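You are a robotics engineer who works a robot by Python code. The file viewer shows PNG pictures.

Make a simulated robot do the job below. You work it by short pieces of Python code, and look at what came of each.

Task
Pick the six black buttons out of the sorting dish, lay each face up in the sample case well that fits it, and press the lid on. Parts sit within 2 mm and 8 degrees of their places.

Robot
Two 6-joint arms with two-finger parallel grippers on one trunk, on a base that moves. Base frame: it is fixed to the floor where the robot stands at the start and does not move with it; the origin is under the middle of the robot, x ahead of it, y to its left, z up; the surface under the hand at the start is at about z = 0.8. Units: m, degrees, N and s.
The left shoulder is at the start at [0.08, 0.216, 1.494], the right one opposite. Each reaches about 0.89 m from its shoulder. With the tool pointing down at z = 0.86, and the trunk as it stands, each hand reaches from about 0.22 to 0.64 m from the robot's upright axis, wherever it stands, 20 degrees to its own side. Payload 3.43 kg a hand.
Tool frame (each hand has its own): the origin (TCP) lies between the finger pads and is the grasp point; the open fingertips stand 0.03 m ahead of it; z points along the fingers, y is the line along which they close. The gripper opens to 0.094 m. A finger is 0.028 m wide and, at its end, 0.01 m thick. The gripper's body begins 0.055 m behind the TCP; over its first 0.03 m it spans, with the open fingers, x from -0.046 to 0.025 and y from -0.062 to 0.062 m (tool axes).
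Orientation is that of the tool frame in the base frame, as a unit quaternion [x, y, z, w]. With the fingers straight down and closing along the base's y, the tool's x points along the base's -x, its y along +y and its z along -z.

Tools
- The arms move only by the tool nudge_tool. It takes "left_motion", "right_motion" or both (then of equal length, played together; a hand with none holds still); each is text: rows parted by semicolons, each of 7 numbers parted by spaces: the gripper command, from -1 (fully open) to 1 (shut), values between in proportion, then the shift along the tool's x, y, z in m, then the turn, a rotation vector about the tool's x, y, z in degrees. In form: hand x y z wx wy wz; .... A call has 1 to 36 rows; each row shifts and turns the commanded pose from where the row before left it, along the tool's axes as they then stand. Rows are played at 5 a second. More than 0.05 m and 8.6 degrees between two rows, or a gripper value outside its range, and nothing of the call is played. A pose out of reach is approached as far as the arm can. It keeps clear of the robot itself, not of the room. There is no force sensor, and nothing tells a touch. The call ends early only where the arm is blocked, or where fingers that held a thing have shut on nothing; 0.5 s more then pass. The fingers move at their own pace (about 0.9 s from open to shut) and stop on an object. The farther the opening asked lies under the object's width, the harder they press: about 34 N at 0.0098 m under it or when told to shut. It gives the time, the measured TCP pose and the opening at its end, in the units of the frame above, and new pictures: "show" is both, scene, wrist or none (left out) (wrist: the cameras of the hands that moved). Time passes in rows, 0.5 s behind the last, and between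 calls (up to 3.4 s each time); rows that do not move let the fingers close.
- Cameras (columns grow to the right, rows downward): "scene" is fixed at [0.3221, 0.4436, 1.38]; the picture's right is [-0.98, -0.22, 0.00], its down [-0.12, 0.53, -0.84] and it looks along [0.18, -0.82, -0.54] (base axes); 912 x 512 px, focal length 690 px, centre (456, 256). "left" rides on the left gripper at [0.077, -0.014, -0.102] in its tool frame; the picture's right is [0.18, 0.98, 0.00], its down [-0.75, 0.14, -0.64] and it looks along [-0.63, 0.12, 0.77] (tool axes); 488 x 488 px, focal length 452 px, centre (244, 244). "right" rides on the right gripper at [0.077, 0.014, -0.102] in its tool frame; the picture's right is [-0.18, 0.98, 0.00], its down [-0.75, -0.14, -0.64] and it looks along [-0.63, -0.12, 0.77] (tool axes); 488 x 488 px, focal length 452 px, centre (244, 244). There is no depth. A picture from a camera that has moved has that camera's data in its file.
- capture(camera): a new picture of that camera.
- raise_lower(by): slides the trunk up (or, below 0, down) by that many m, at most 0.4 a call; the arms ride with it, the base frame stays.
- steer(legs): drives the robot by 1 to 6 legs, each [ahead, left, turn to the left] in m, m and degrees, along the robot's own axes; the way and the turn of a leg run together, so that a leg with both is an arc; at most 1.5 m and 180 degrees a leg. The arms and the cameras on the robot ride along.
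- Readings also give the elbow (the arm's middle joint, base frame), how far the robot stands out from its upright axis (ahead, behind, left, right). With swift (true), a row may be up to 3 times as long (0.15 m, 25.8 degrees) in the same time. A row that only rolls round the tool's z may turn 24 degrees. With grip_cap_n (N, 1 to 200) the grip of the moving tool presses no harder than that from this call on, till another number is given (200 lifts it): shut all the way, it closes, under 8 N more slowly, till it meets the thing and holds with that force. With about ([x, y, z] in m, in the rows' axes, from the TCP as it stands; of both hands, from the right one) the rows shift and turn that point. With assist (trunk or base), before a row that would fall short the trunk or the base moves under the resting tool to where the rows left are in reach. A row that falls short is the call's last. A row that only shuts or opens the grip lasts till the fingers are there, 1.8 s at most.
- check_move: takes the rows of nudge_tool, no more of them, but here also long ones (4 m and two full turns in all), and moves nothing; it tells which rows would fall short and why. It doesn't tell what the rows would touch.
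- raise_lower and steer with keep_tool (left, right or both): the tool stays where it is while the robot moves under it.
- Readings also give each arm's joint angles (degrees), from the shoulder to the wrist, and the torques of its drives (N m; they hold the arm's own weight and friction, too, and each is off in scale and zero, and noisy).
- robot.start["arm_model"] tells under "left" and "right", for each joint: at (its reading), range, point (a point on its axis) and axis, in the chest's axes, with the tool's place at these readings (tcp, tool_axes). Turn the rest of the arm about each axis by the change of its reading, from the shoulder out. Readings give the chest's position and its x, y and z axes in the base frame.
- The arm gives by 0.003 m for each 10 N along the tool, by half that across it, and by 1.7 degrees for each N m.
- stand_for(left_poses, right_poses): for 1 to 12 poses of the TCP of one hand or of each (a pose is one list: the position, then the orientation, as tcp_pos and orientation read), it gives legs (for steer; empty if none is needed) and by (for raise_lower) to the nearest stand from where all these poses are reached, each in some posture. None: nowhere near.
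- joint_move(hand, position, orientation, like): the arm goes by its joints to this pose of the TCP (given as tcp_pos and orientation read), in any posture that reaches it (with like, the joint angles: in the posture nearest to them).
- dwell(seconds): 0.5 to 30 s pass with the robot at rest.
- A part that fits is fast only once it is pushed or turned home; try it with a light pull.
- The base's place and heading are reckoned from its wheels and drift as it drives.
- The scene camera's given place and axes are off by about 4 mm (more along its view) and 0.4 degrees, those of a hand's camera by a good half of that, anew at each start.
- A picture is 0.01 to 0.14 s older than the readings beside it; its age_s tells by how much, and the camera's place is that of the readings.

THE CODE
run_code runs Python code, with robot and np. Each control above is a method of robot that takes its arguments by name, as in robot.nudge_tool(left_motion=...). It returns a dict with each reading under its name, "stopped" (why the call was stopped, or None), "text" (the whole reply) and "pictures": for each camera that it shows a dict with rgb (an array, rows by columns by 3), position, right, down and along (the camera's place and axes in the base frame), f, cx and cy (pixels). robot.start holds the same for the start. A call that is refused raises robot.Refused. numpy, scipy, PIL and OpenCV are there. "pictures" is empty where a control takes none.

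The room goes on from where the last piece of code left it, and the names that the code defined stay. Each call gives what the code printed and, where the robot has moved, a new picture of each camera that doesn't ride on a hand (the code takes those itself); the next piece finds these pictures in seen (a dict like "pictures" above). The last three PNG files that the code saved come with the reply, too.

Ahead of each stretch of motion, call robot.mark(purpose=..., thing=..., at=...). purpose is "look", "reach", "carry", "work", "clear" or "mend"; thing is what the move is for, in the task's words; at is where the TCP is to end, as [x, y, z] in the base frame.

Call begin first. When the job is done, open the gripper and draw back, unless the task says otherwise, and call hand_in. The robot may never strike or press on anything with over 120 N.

Request:
begin()

```text
The code runs in /workdir/runs/start0.
clock: 0.0
left_tcp_pos: [0.5199, -0.0101, 1.0698]
left_orientation: [0.001, 1.0, 0.0, 0.0]
left_grip_width: 0.094
left_joint angles: [-27.2, 25.2, 0.0, 88.4, 0.0, -113.6, 27.2]
left_joint torques: [-0.35, 14.94, 0.05, 7.93, -0.05, 0.08, 0.01]
left_elbow: [0.2486, 0.1327, 1.1809]
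right_tcp_pos: [0.3339, -0.3559, 1.022]
right_orientation: [0.0, 1.0, 0.0, 0.0]
right_grip_width: 0.0941
right_joint angles: [28.8, -8.2, 0.0, 122.6, 0.0, -114.4, -28.8]
right_joint torques: [0.32, 4.87, 0.07, 7.09, 0.02, -0.02, -0.07]
right_elbow: [0.0677, -0.2081, 1.13]
trunk travel left (down, up): [-0.825, 0.015]
robot x, y, heading: [-0.0029, 0.0018, 0.0]
stands out: [0.571, 0.333, 0.31, 0.417]
chest position: [0.0009, -0.0003, 1.4934]
chest axes: [[1.0, 0.0, -0.0002], [0.0, 1.0, 0.0001], [0.0002, -0.0001, 1.0]]
at 0 s; pictures: scene
```

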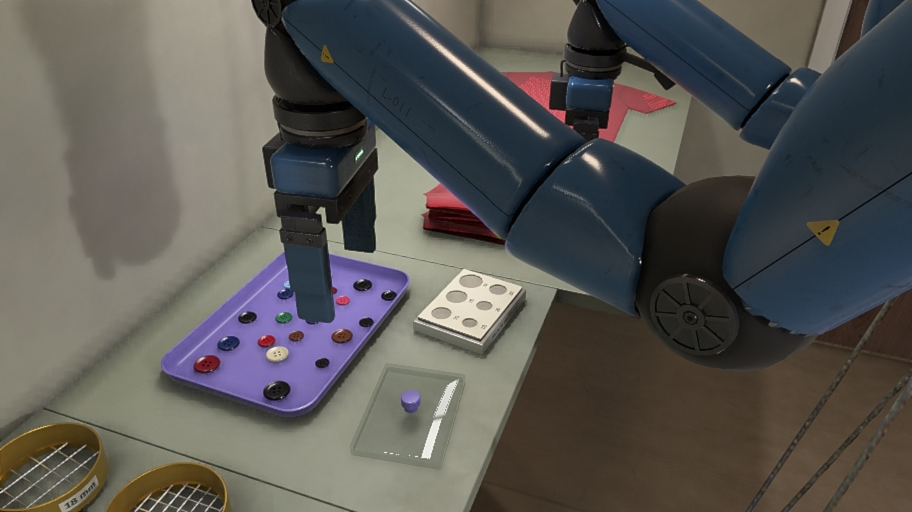

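```python
from PIL import Image
import cv2, json
print(robot.start.keys())
print(robot.start['arm_model'])
P={}
for c in ['scene','left','right']:
    r=robot.capture(camera=c)
    p=r['pictures'][c]; P[c]=p
    print(c,{k:v for k,v in p.items() if k!='rgb'})
def up(rgb,box,s,name):
    x0,y0,x1,y1=box
    im=Image.fromarray(rgb[y0:y1,x0:x1]).resize(((x1-x0)*s,(y1-y0)*s),Image.BICUBIC); im.save(name)
up(P['scene']['rgb'],(150,230,550,480),4,'a.png')
up(P['left']['rgb'],(0,0,488,488),2,'b.png')
up(P['right']['rgb'],(0,0,488,488),2,'c.png')
```

```text
dict_keys(['stopped', 'text', 'clock', 'left_tcp_pos', 'left_orientation', 'left_grip_width', 'left_joint angles', 'left_joint torques', 'left_elbow', 'right_tcp_pos', 'right_orientation', 'right_grip_width', 'right_joint angles', 'right_joint torques', 'right_elbow', 'trunk travel left (down, up)', 'robot x, y, heading', 'stands out', 'chest position', 'chest axes', 'pictures', 'arm_model'])
{'left': {'at': [-27.19, 25.15, 0.0, 88.42, 0.0, -113.57, 27.19], 'range': [[-107.0, 107.0], [-66.0, 124.0], [0.0, 0.0], [2.0, 147.0], [-164.0, 164.0], [-115.0, 115.0], [-172.0, 172.0]], 'point': [[0.0797, 0.2157, 0.1021], [0.0797, 0.2157, 0.0002], [0.1208, 0.1946, -0.0982], [0.2466, 0.13, -0.3121], [0.3426, 0.0807, -0.3054], [0.5187, -0.0097, -0.219], [0.5187, -0.0097, -0.289]], 'axis': [[-0.0002, 0.0001, 1.0], [-0.4569, -0.8895, 0.0], [0.0, 0.0, 0.0], [-0.4569, -0.8895, 0.0], [-0.8152, 0.4188, -0.4], [-0.4569, -0.8895, -0.0001], [-0.0002, 0.0, 1.0]], 'slides': [False, False, False, False, False, False, False], 'tcp': [0.5187, -0.0097, -0.424], 'tool_axes': [[-1.0, 0.0, -0.0002], [0.0, 1.0, 0.0], [0.0002, 0.0, -1.0]]}, 'right': {'at': [28.82, -8.19, 0.0, 122.56, -0.01, -114.37, -28.81], 'range': [[-107.0, 107.0], [-66.0, 124.0], [0.0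, 0.0], [2.0, 147.0], [-164.0, 164.0], [-115.0, 115.0], [-172.0, 172.0]], 'point': [[0.0797, -0.2155, 0.1021], [0.0797, -0.2155, 0.0002], [0.0662, -0.2081, -0.1074], [0.0666, -0.2083, -0.3638], [0.1611, -0.2603, -0.3555], [0.3335, -0.3551, -0.2664], [0.3335, -0.3551, -0.3364]], 'axis': [[0.0002, -0.0001, -1.0], [-0.482, -0.8762, 0.0], [0.0, 0.0, 0.0], [-0.482, -0.8762, 0.0], [0.798, -0.439, 0.4128], [-0.482, -0.8762, 0.0001], [0.0002, -0.0002, -1.0]], 'slides': [False, False, False, False, False, False, False], 'tcp': [0.3335, -0.3551, -0.4714], 'tool_axes': [[-1.0, 0.0001, -0.0002], [0.0001, 1.0, -0.0002], [0.0002, -0.0002, -1.0]]}}
scene {'position': array([0.3221, 0.4436, 1.38  ]), 'right': array([-0.9766, -0.2152,  0.    ]), 'down': array([-0.1165,  0.5287, -0.8408]), 'along': array([ 0.1809, -0.8211, -0.5414]), 'f': 690.0, 'cx': 456.0, 'cy': 256.0, 'age_s': 0.021}
left {'position': array([ 0.4427, -0.0241,  1.172 ]), 'right': array([-1.846e-01,  9.828e-01,  9.000e-04]), 'down': array([0.7545, 0.1411, 0.641 ]), 'along': array([ 0.6298,  0.119 , -0.7676]), 'f': 452.4, 'cx': 244.0, 'cy': 244.0, 'age_s': 0.044}
right {'position': array([ 0.257 , -0.3402,  1.1248]), 'right': array([ 0.1845,  0.9828, -0.0021]), 'down': array([ 0.754 , -0.1402,  0.6418]), 'along': array([ 0.6305, -0.12  , -0.7669]), 'f': 452.4, 'cx': 244.0, 'cy': 244.0, 'age_s': 0.036}
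at 0 s; pictures: a.png, b.png, c.png
```

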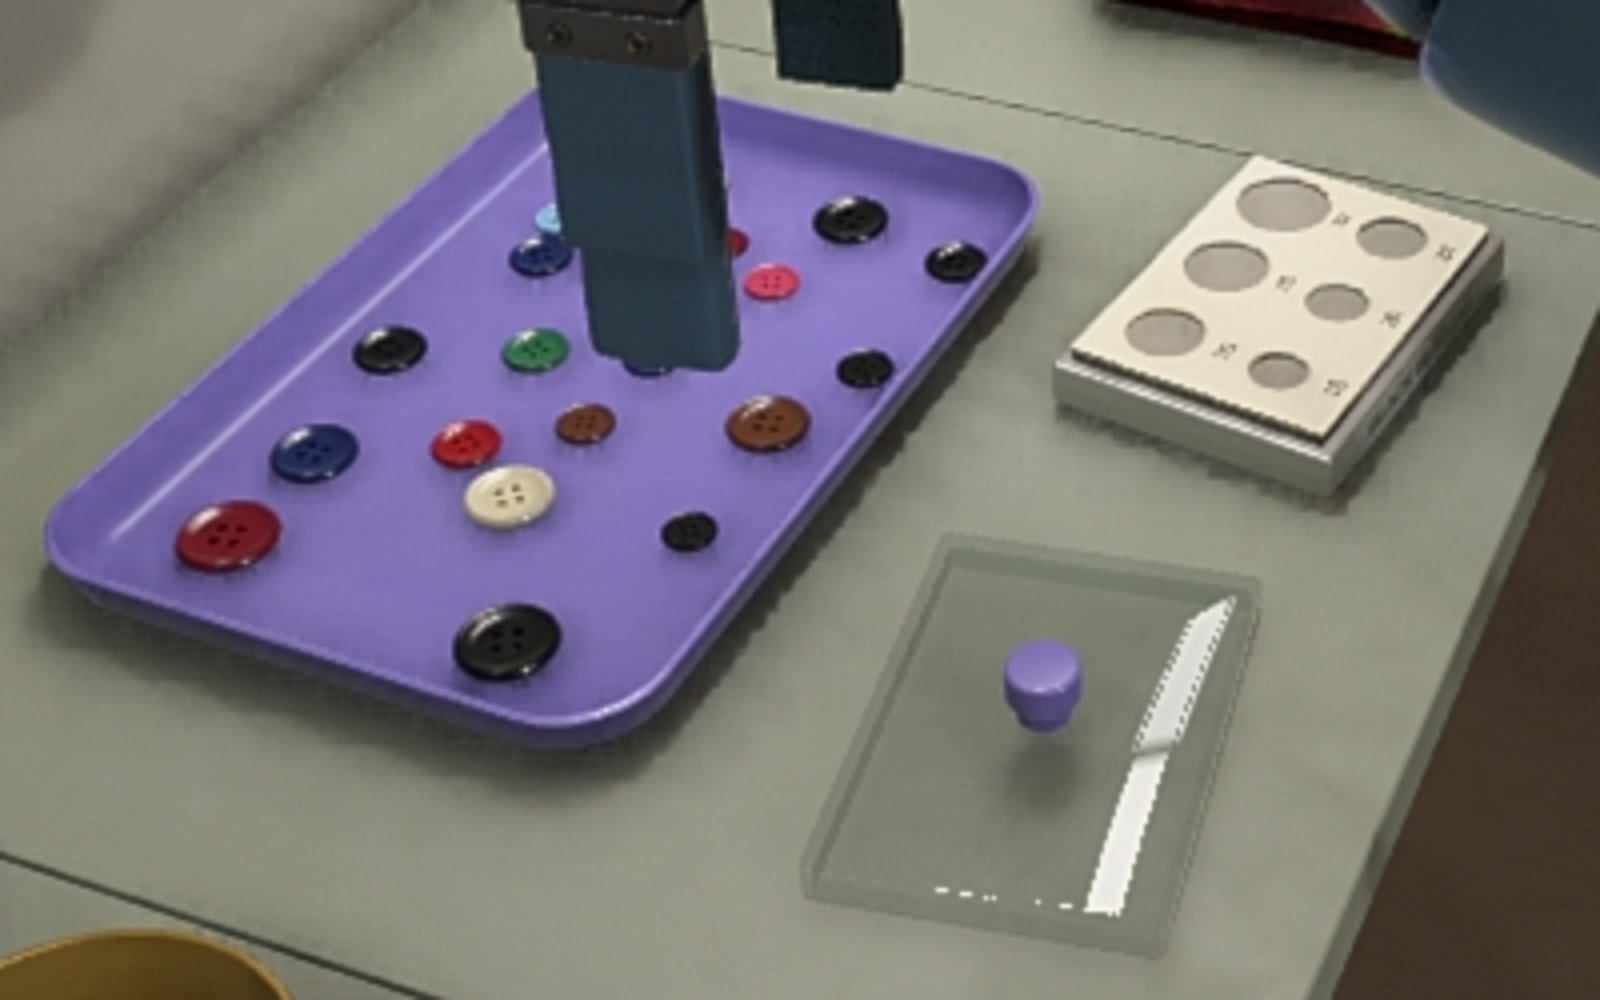

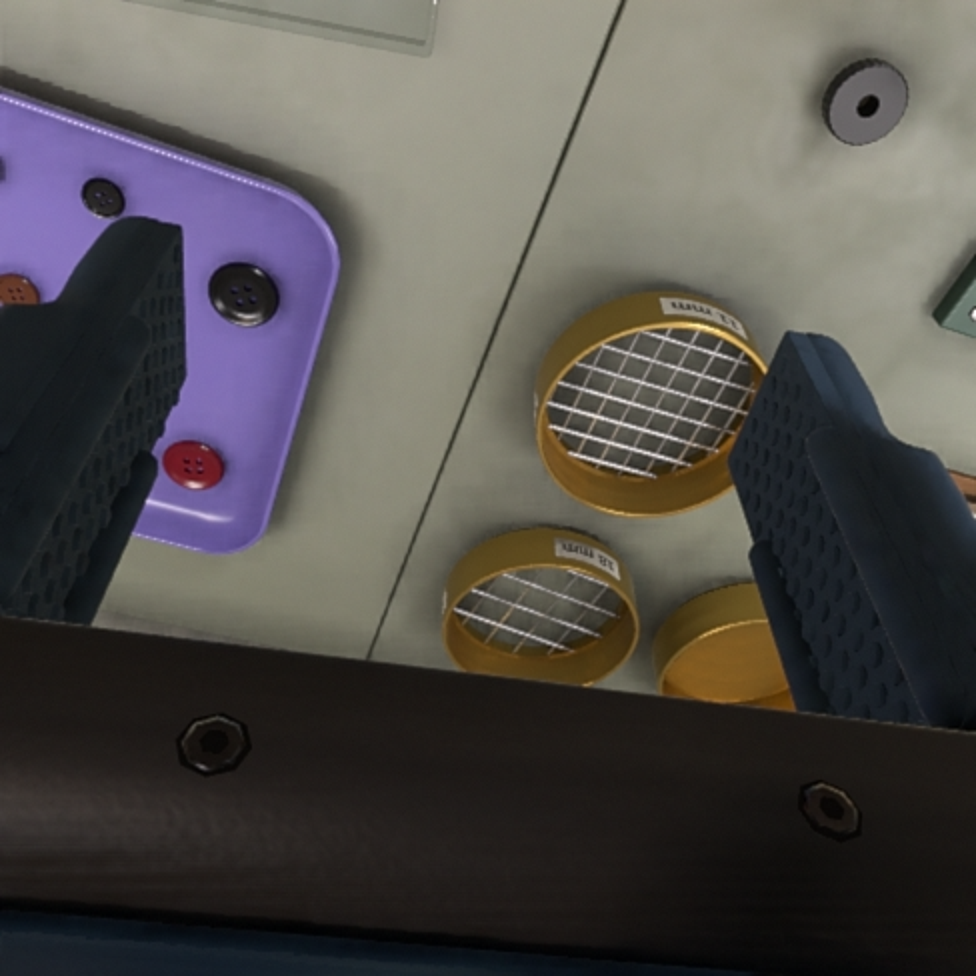

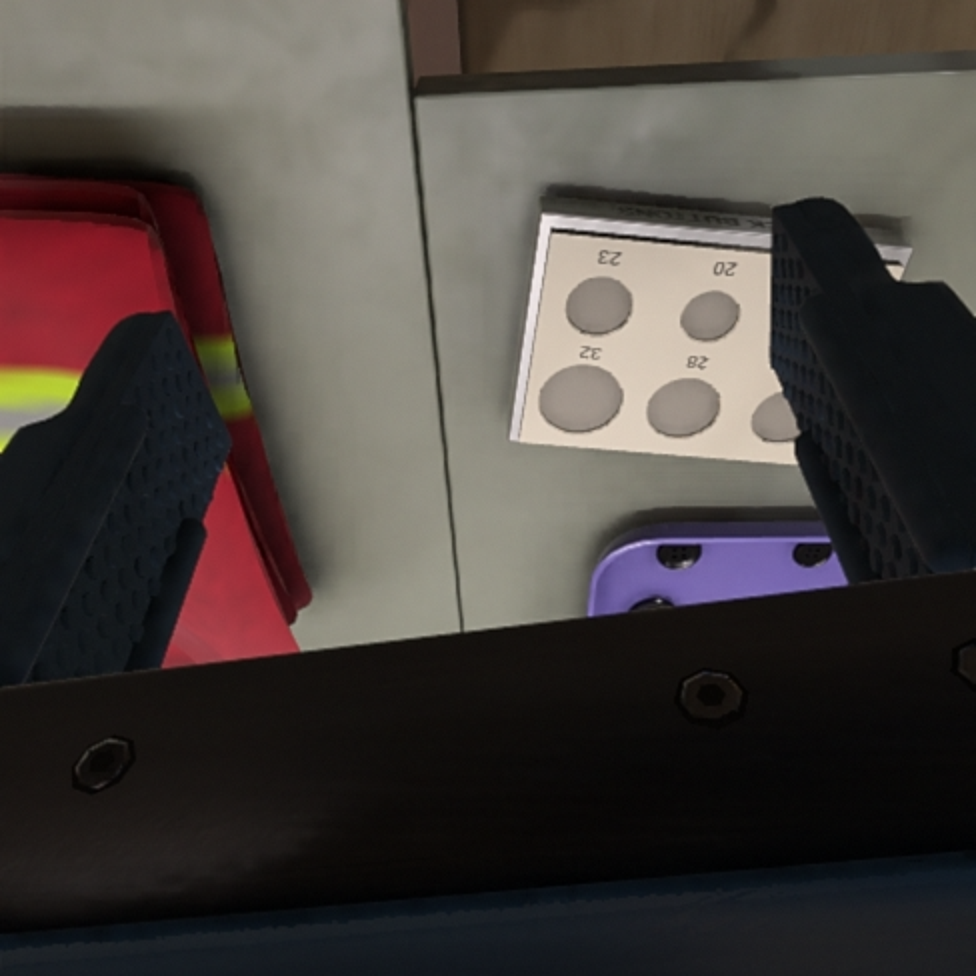

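```python
def ray(p,u,v):
    d=np.array(p['along'])+np.array(p['right'])*(u-p['cx'])/p['f']+np.array(p['down'])*(v-p['cy'])/p['f']
    return d/np.linalg.norm(d)
def onz(p,u,v,z):
    d=ray(p,u,v); o=np.array(p['position']); return o+d*(z-o[2])/d[2]
def proj(p,X):
    d=np.asarray(X,float)-np.array(p['position'])
    z=d@np.array(p['along'])
    return np.stack([p['cx']+p['f']*(d@np.array(p['right']))/z,p['cy']+p['f']*(d@np.array(p['down']))/z],-1)
def tri(obs):
    A=np.zeros((3,3));b=np.zeros(3)
    for p,u,v in obs:
        d=ray(p,u,v);M=np.eye(3)-np.outer(d,d);A+=M;b+=M@np.array(p['position'])
    X=np.linalg.solve(A,b)
    return X,[np.round(proj(p,X)-[u,v],1) for p,u,v in obs]
def cap(c,n=6):
    ims=[]
    for i in range(n):
        p=robot.capture(camera=c)['pictures'][c]; ims.append(p['rgb'].astype(float))
    p=dict(p); p['sd']=np.std(ims,0).mean(); p['rgb']=np.clip(np.mean(ims,0)+.5,0,255).astype(np.uint8); return p
S0=cap('scene');L0=cap('left');R0=cap('right')
print(S0['sd'],L0['sd'],R0['sd'])
s=lambda x,y:(S0,150+x/4,230+y/4)
print('big',tri([s(507,641),(L0,244/2,294/2)]))
print('small',tri([s(689,531),(L0,103/2,198/2)]))
print('red',tri([s(228,535),(L0,194/2,464/2)]))
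print('w32',tri([s(1283,204),(R0,581/2,398/2)]))
print('w28',tri([s(1226,266),(R0,683/2,407/2)]))
print('w23',tri([s(1392,237),(R0,599/2,306/2)]))
print('w20',tri([s(1337,302),(R0,710/2,316/2)]))
for n,x,y in [('A',507,641),('B',689,531),('C',389,348),('D',864,368),('E',955,261),('F',850,219),('knob',1043,665)]:
    print(n,onz(*s(x,y),0.805))
up(S0['rgb'],(400,255,540,365),10,'a.png')
up(L0['rgb'],(20,70,180,270),6,'b.png')
up(R0['rgb'],(240,80,470,320),5,'c.png')
```

```text
0.6630214868059539 4.2488272285668796 3.5490529404708333
big (array([ 0.65551499, -0.09581872,  0.80470232]), [array([1.8, 1. ]), array([-0.3,  2.6])])
small (array([ 0.62202677, -0.15479617,  0.80317499]), [array([1.7, 0.8]), array([0. , 2.9])])
red (array([ 0.76006114, -0.1204589 ,  0.80395682]), [array([1.6, 1.4]), array([-0.6,  2.3])])
w32 (array([ 0.47155776, -0.34283722,  0.82003099]), [array([1.7, 1.6]), array([-0.4,  4. ])])
w28 (array([ 0.4833725 , -0.30218417,  0.8201829 ]), [array([1.7, 1.6]), array([-0.4,  3.8])])
w23 (array([ 0.43055511, -0.33105105,  0.82069119]), [array([1.8, 1.4]), array([-0.3,  4.1])])
w20 (array([ 0.4424605 , -0.29007887,  0.82066696]), [array([1.8, 1.4]), array([-0.4,  4. ])])
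A [ 0.65808142 -0.09660405  0.805     ]
B [ 0.62367857 -0.15375841  0.805     ]
C [ 0.75732718 -0.21873581  0.805     ]
D [ 0.59686409 -0.24295079  0.805     ]
E [ 0.58504955 -0.30785674  0.805     ]
F [ 0.6297154  -0.32439525  0.805     ]
knob [ 0.50071464 -0.12108464  0.805     ]
at 0 s; pictures: a.png, b.png, c.png
```

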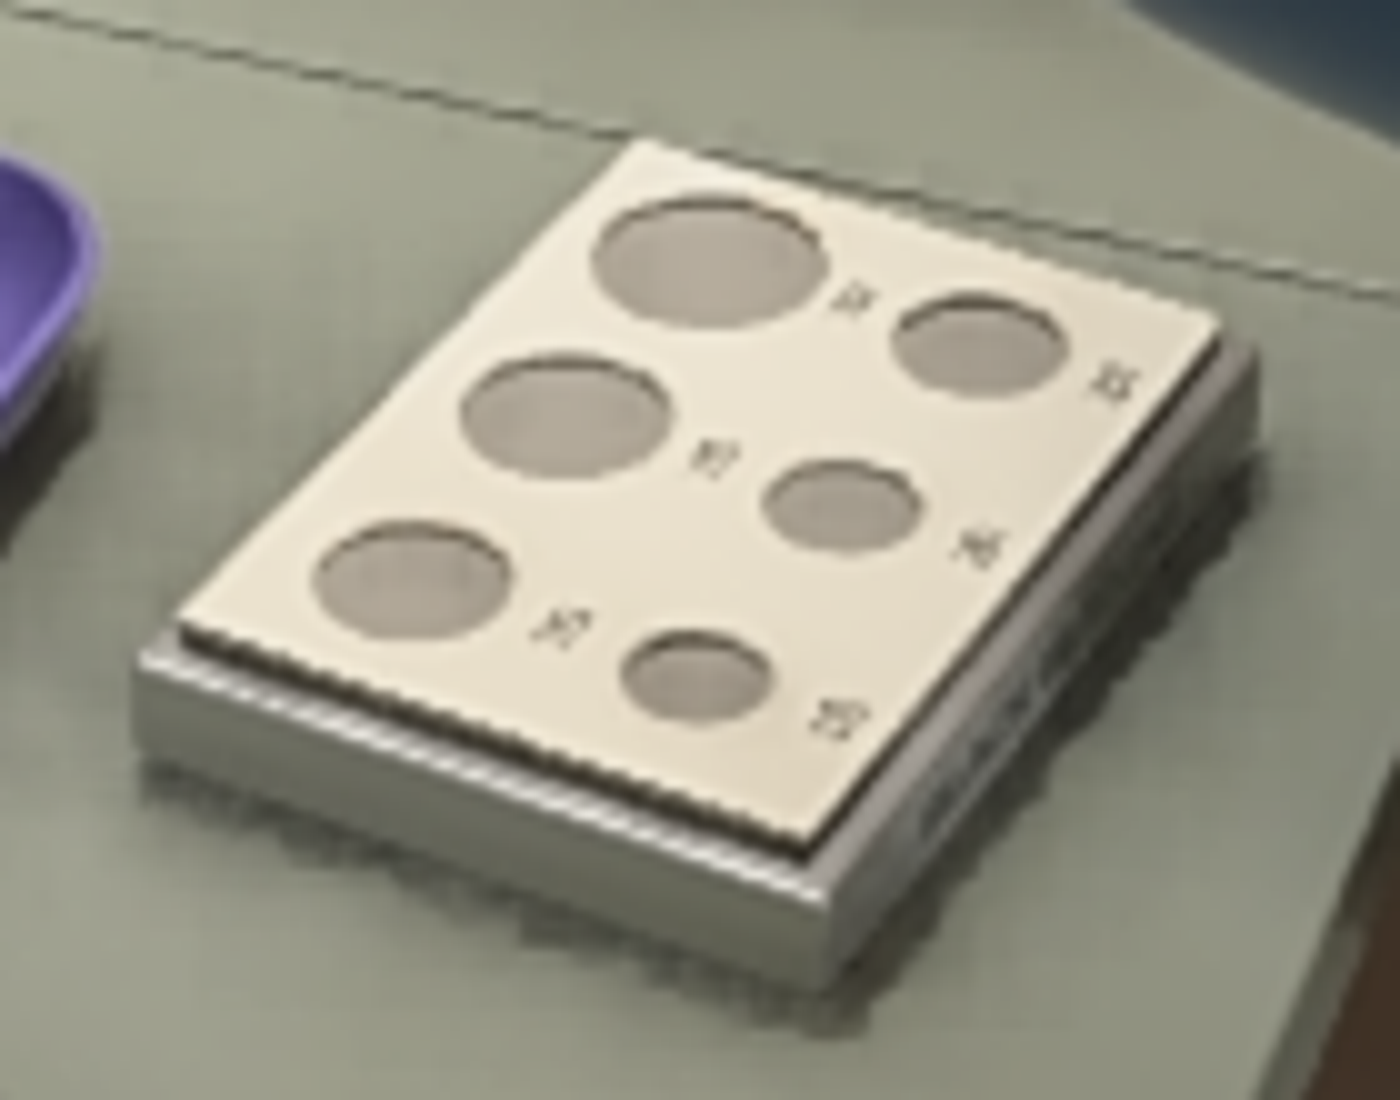

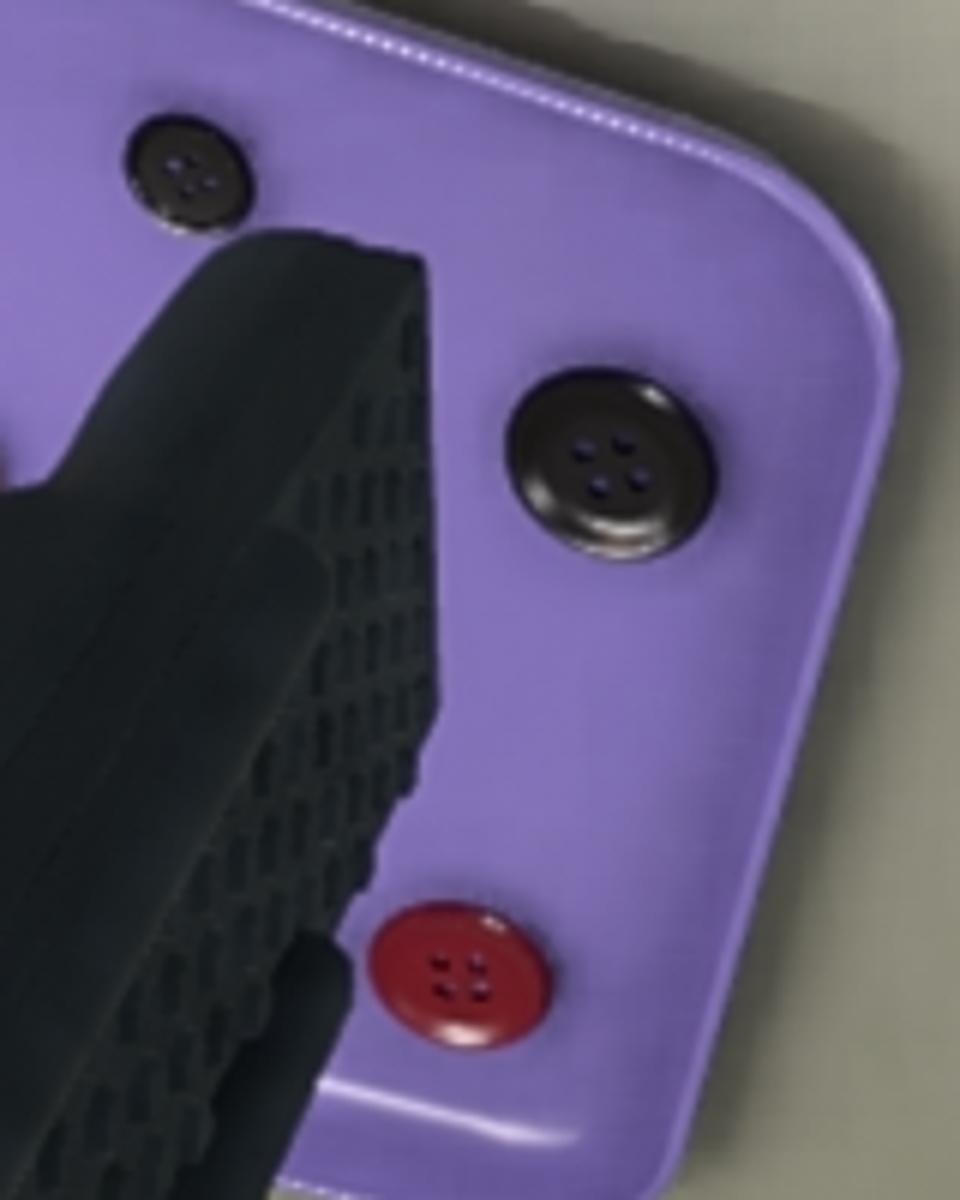

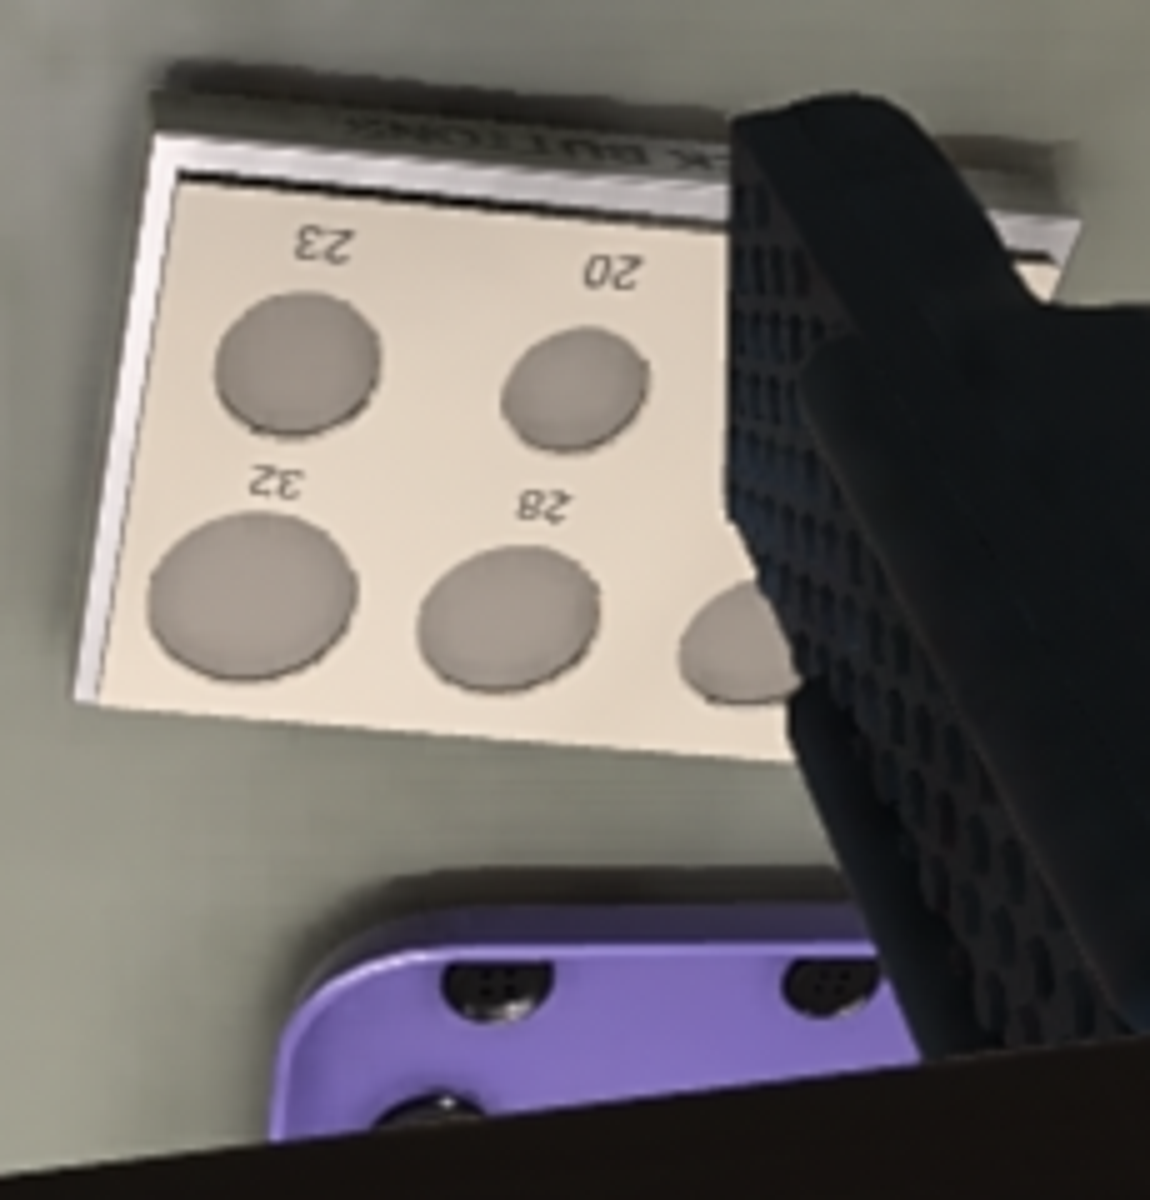

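```python
S0=cap('scene',12)
pts={'A':(507,641),'B':(689,531),'C':(389,348),'D':(864,368),'E':(955,261),'F':(850,219),'red':(228,535),'navy':(314,452),'ivory':(509,495),'brown':(768,422),'green':(535,349),'navy2':(540,255)}
tiles=[]
for n,(x,y) in pts.items():
    u,v=int(150+x/4),int(230+y/4)
    t=S0['rgb'][v-15:v+15,u-18:u+18].astype(float)
    t=(255*(t/255)**0.6).astype(np.uint8)
    t=cv2.resize(t,None,fx=12,fy=12,interpolation=cv2.INTER_CUBIC)
    cv2.putText(t,n,(5,25),0,0.8,(255,255,255),2)
    tiles.append(t)
Image.fromarray(np.vstack([np.hstack(tiles[i:i+4]) for i in (0,4,8)])).save('a.png')
up(S0['rgb'],(340,350,480,480),9,'b.png')
```

```text
at 0 s; pictures: a.png, b.png
```

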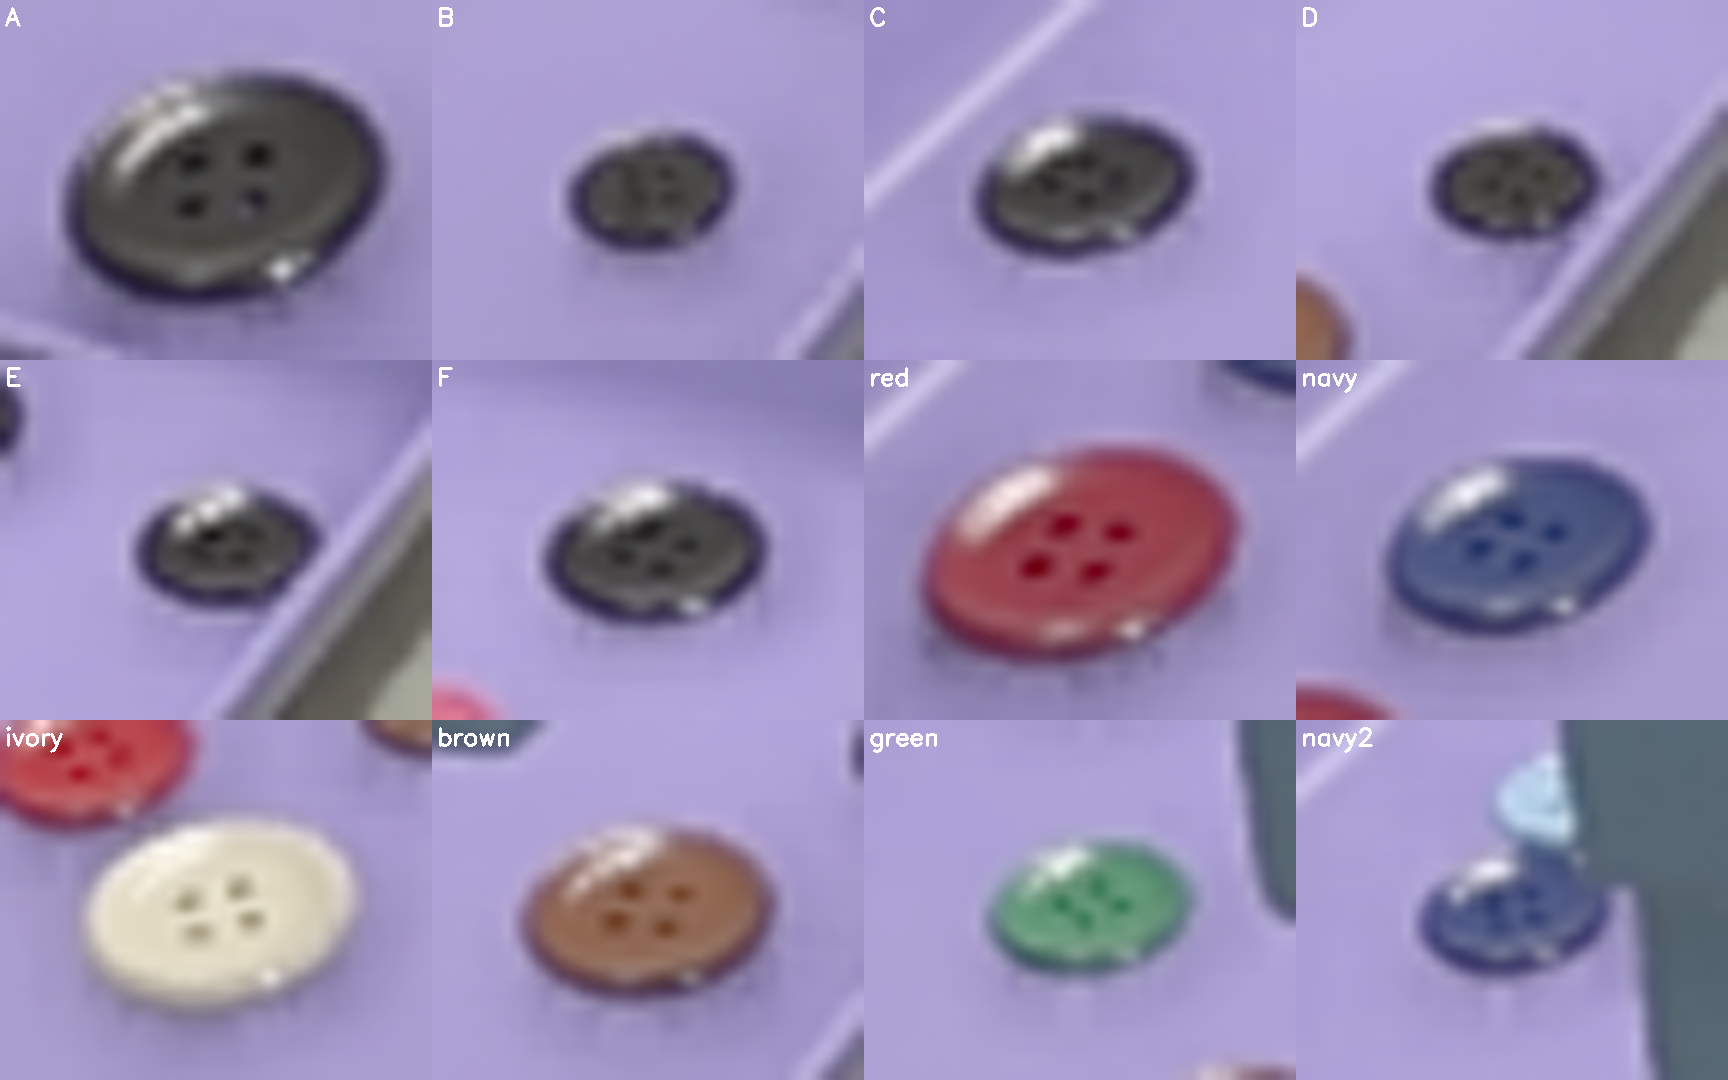

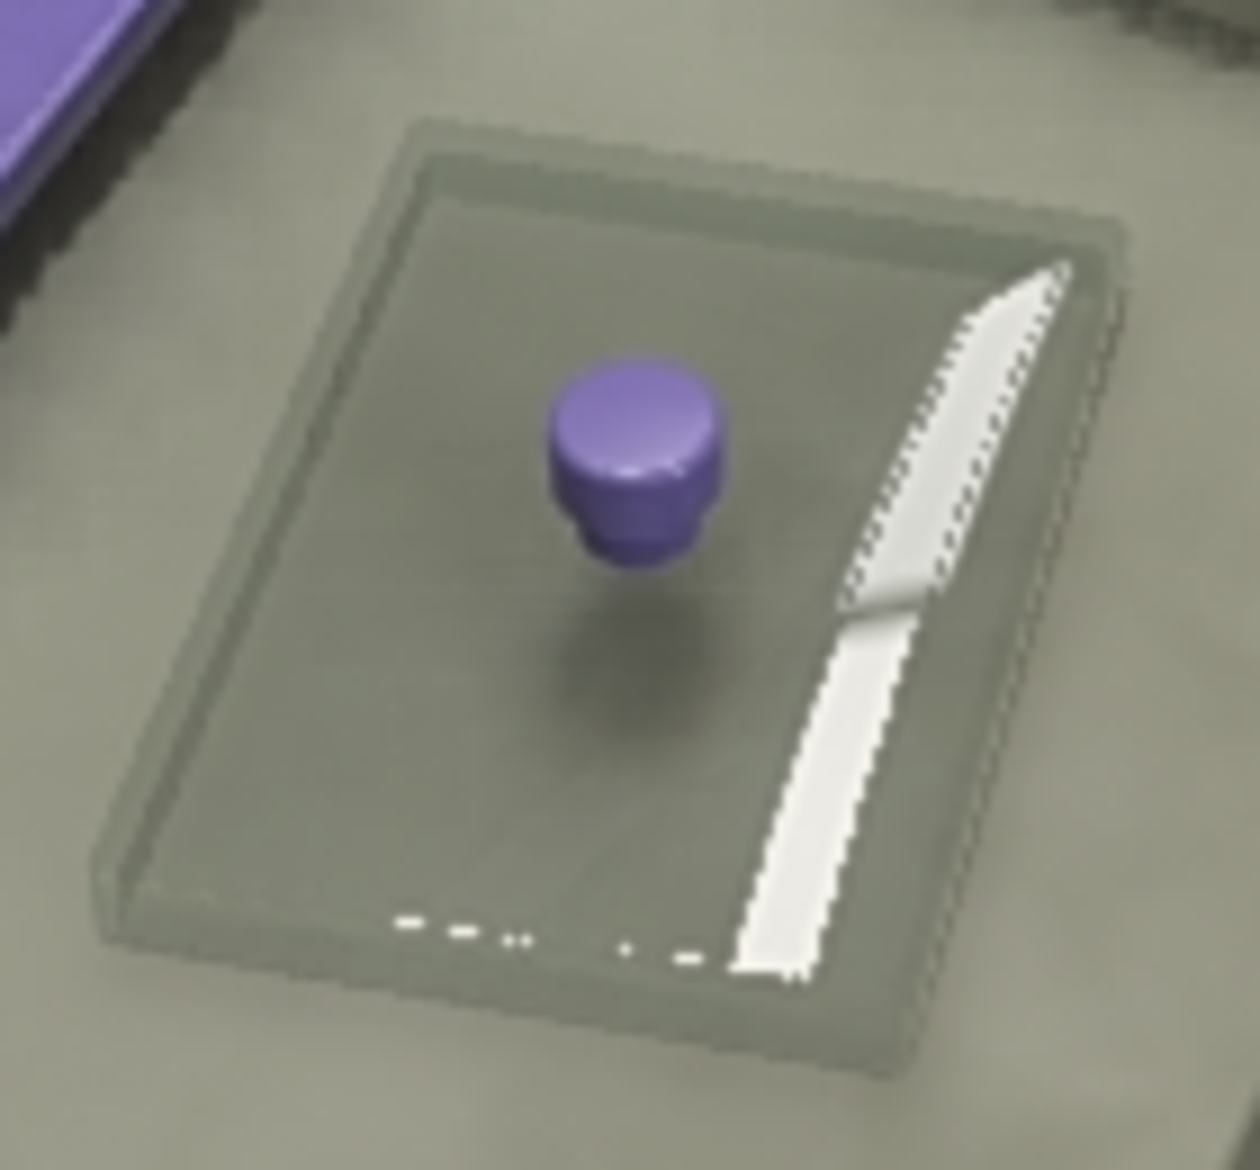

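```python
from scipy.spatial.transform import Rotation as Rot
def ortho(p,z,xr,yr,res,grid=0.05,name=None,gamma=1.0):
    xs=np.arange(xr[1],xr[0],-res); ys=np.arange(yr[1],yr[0],-res)
    X,Y=np.meshgrid(xs,ys,indexing='ij')
    uv=proj(p,np.stack([X,Y,np.full_like(X,z)],-1)).astype(np.float32)-0.5
    im=cv2.remap(p['rgb'],uv[...,0],uv[...,1],cv2.INTER_CUBIC)
    if gamma!=1: im=(255*(im/255.)**gamma).astype(np.uint8)
    if grid:
        for x in np.arange(np.ceil(xr[0]/grid)*grid,xr[1],grid):
            r=int(round((xr[1]-x)/res)); cv2.line(im,(0,r),(im.shape[1],r),(255,255,0),1); cv2.putText(im,'%.3f'%x,(2,r-2),0,0.45,(255,255,0),1)
        for y in np.arange(np.ceil(yr[0]/grid)*grid,yr[1],grid):
            c=int(round((yr[1]-y)/res)); cv2.line(im,(c,0),(c,im.shape[0]),(255,255,0),1); cv2.putText(im,'%.3f'%y,(c+2,12),0,0.45,(255,255,0),1)
    if name: Image.fromarray(im).save(name)
    return im
ortho(S0,0.805,(0.33,0.9),(-0.45,0.02),0.0005,name='a.png')
print('edge',onz(S0,556,290,.8),onz(S0,465,511,.8),onz(R0,208,48,.8),onz(R0,487,34,.8))
print('floor seen',onz(R0,232,36,0),onz(R0,487,24,0),onz(R0,232,0,0),onz(R0,487,0,0))
print('wall',onz(S0,262,226,.8),onz(S0,42,408,.8))
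q=[0,1,0,0]
poses=[[0.657,-0.096,0.832]+q,[0.757,-0.219,0.83]+q,[0.757,-0.219,0.9]+q,[0.63,-0.324,0.832]+q,[0.43,-0.331,0.85]+q,[0.43,-0.331,0.91]+q,[0.49,-0.09,0.84]+q,[0.49,-0.09,0.91]+q]
print(robot.stand_for(right_poses=poses)['text'])
```

```text
edge [ 0.35555989 -0.37862361  0.8       ] [0.40725397 0.01580124 0.8       ] [ 0.34689031 -0.38293487  0.8       ] [ 0.37266682 -0.19608137  0.8       ]
floor seen [ 0.55245509 -0.42664117  0.        ] [0.63494356 0.15556272 0.        ] [ 0.47826135 -0.41139987  0.        ] [0.58301288 0.14792148 0.        ]
wall [ 0.85120735 -0.45663395  0.8       ] [ 0.91373522 -0.0157839   0.8       ]
legs: [[0.225, 0.15, 0.0]]
by: -0.1
at 0 s; pictures: scene, a.png
```

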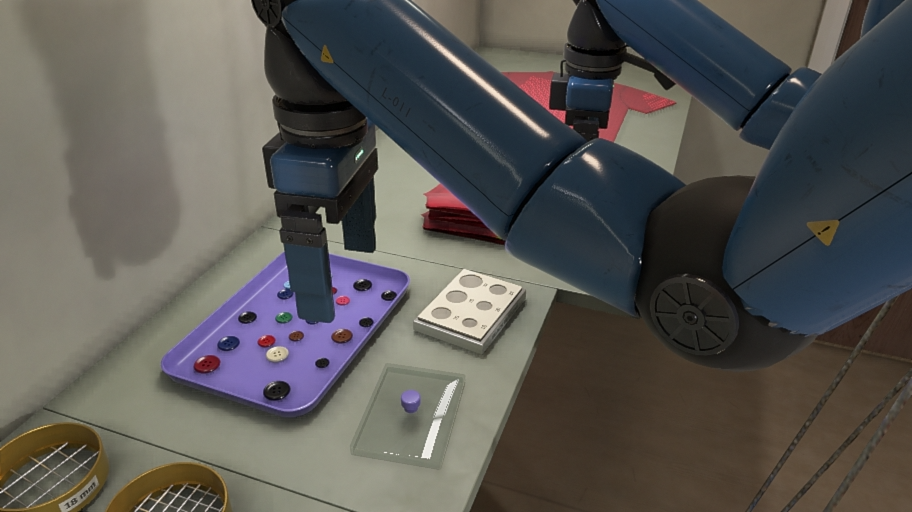

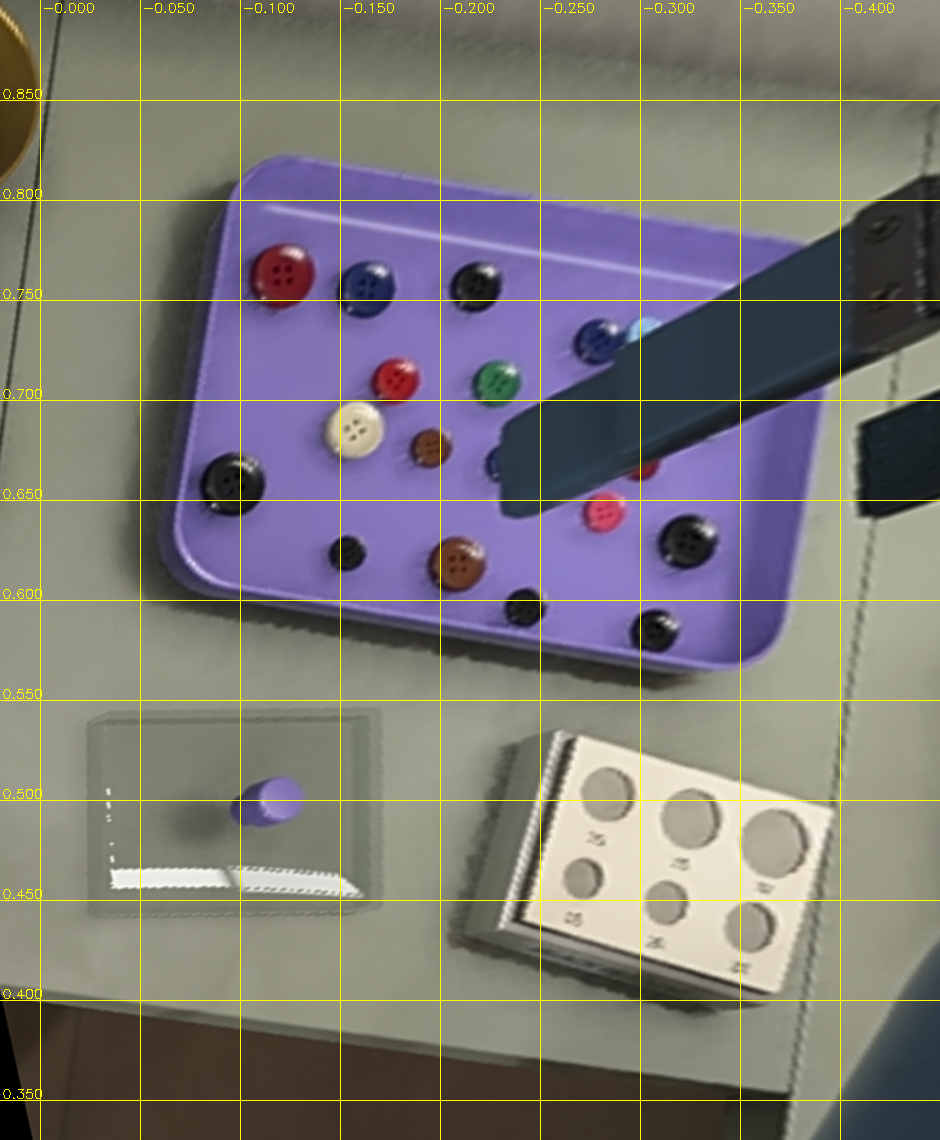

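```python
for z in (0.93,0.95):
  for x in (0.58,0.60,0.62,0.64,0.66):
    d=np.array([x,-0.219,z])-[0.3339,-0.3559,1.022]
    r=robot.check_move(right_motion="-1 %f %f %f 0 0 0"%(-d[0],d[1],-d[2]))
    print(z,x,r['text'][:400])
for p in poses: print(p[:3],robot.stand_for(right_poses=[p])['text'].replace('\n',' '))
```

```text
0.93 0.58 every row is in reach
0.93 0.6 every row is in reach
0.93 0.62 every row is in reach
0.93 0.64 every row is in reach
0.93 0.66 every row is in reach
0.95 0.58 every row is in reach
0.95 0.6 every row is in reach
0.95 0.62 every row is in reach
0.95 0.64 every row is in reach
0.95 0.66 every row is in reach
[0.657, -0.096, 0.832] legs: [[0.15, 0.075, 0.0]] by: -0.2
[0.757, -0.219, 0.83] legs: [[0.225, 0.0, 0.0]] by: -0.2
[0.757, -0.219, 0.9] legs: [[0.225, 0.0, 0.0]] by: -0.1
[0.63, -0.324, 0.832] legs: [[0.15, 0.0, 0.0]] by: -0.1
[0.43, -0.331, 0.85] legs: [] by: -0.1
[0.43, -0.331, 0.91] legs: [] by: 0.0
[0.49, -0.09, 0.84] legs: [[0.0, 0.075, 0.0]] by: -0.1
[0.49, -0.09, 0.91] legs: [[0.075, 0.0, 0.0]] by: 0.0
at 0 s; pictures: scene
```

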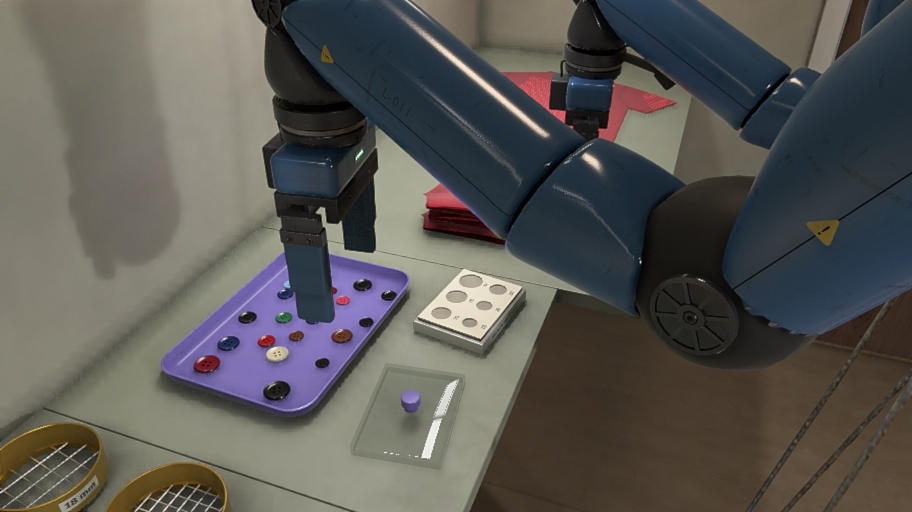

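```python
ST=dict(robot.start)
RD=Rot.from_quat([0,1,0,0])
def Ryaw(a): return Rot.from_euler('z',a,degrees=True)*RD
def g_of(w): return float(np.clip(1-2*w/0.094,-1,1))
def pose(h='right'): return np.array(ST[h+'_tcp_pos'],float),Rot.from_quat(ST[h+'_orientation'])
def mkrows(p0,R0,seq):
    rows=[];p,R=np.array(p0,float),R0
    for q,Q,g in seq:
        d=R.inv().apply(np.array(q)-p); w=(R.inv()*Q).as_rotvec(degrees=True)
        rows.append("%.4f %.5f %.5f %.5f %.3f %.3f %.3f"%(g,*d,*w)); p,R=np.array(q),Q
    return '; '.join(rows)
def curve(pts,blend=0.03):
    pts=[np.array(p,float) for p in pts]; out=[pts[0]]
    for i in range(1,len(pts)-1):
        a,b,c=pts[i-1],pts[i],pts[i+1]
        la,lc=np.linalg.norm(b-a),np.linalg.norm(c-b)
        ra=min(blend,la*0.5); rc=min(blend,lc*0.5)
        A=b+(a-b)/la*ra; C=b+(c-b)/lc*rc
        for t in np.linspace(0,1,15): out.append((1-t)**2*A+2*t*(1-t)*b+t*t*C)
    out.append(pts[-1]); out=np.array(out)
    s=np.r_[0,np.cumsum(np.linalg.norm(np.diff(out,axis=0),axis=1))]
    return out,s
def plan(p0,R0,pts,R1,g,step=0.04,blend=0.03,nmin=2):
    c,s=curve([p0]+list(pts),blend); rv=(R0.inv()*R1).as_rotvec()
    n=int(max(nmin,np.ceil(1.5*s[-1]/step),np.ceil(1.5*np.degrees(np.linalg.norm(rv))/8)))
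    seq=[]
    for i in range(1,n+1):
        t=i/n; u=3*t*t-2*t**3
        seq.append(([np.interp(u*s[-1],s,c[:,k]) for k in range(3)],R0*Rot.from_rotvec(rv*u),g(t) if callable(g) else g))
    return seq
def show(h='right'):
    p,R=pose(h); e=(R*RD.inv()).as_rotvec(degrees=True)
    print('t',ST['clock'],'stopped',ST['stopped'],'tcp',p,'rot',e.round(2),'w',ST[h+'_grip_width'],'\n  q',ST[h+'_joint angles'],'tau',ST[h+'_joint torques'],'chest',ST['chest position'])
p0,R0_=pose('right')
for tgt in [(0.29,-0.331,1.01),(0.314,-0.25,1.01),(0.314,-0.25,0.96)]:
    print(tgt,robot.check_move(right_motion=mkrows(p0,R0_,[(tgt,Ryaw(-8),-1)]))['text'][:300])
pl,Rl=pose('left')
rows=mkrows(pl,Rl,plan(pl,Rl,[(0.45,0.10,1.02),(0.31,0.41,1.02)],Ryaw(0),-1,step=0.048,blend=0.08))
ck=robot.check_move(left_motion=rows)['text'];print(ck)
if ck.startswith('every'):
    robot.mark(purpose='clear',thing='idle left hand, away from the sorting dish and lid',at=[0.31,0.41,1.02])
    ST=robot.nudge_tool(left_motion=rows); show('left'); print(ST['stands out'])
    L1=cap('left',3); up(L1['rgb'],(0,0,488,488),2,'b.png')
    S1=cap('scene',6); up(S1['rgb'],(150,230,550,480),4,'a.png')
```

```text
(0.29, -0.331, 1.01) every row is in reach
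(0.314, -0.25, 1.01) every row is in reach
(0.314, -0.25, 0.96) every row is in reach
every row is in reach
t 3.5 stopped None tcp [0.308  0.4102 1.0189] rot [-0.11  0.   -0.11] w 0.094 
  q [40.5, -6.7, 0.0, 120.6, 0.1, -114.0, -40.5] tau [-0.83, 5.71, -0.27, 7.81, -0.15, 0.14, 0.04] chest [0.0008, -0.0002, 1.4934]
[0.387, 0.333, 0.472, 0.417]
at 3 s; pictures: scene, b.png, a.png
```

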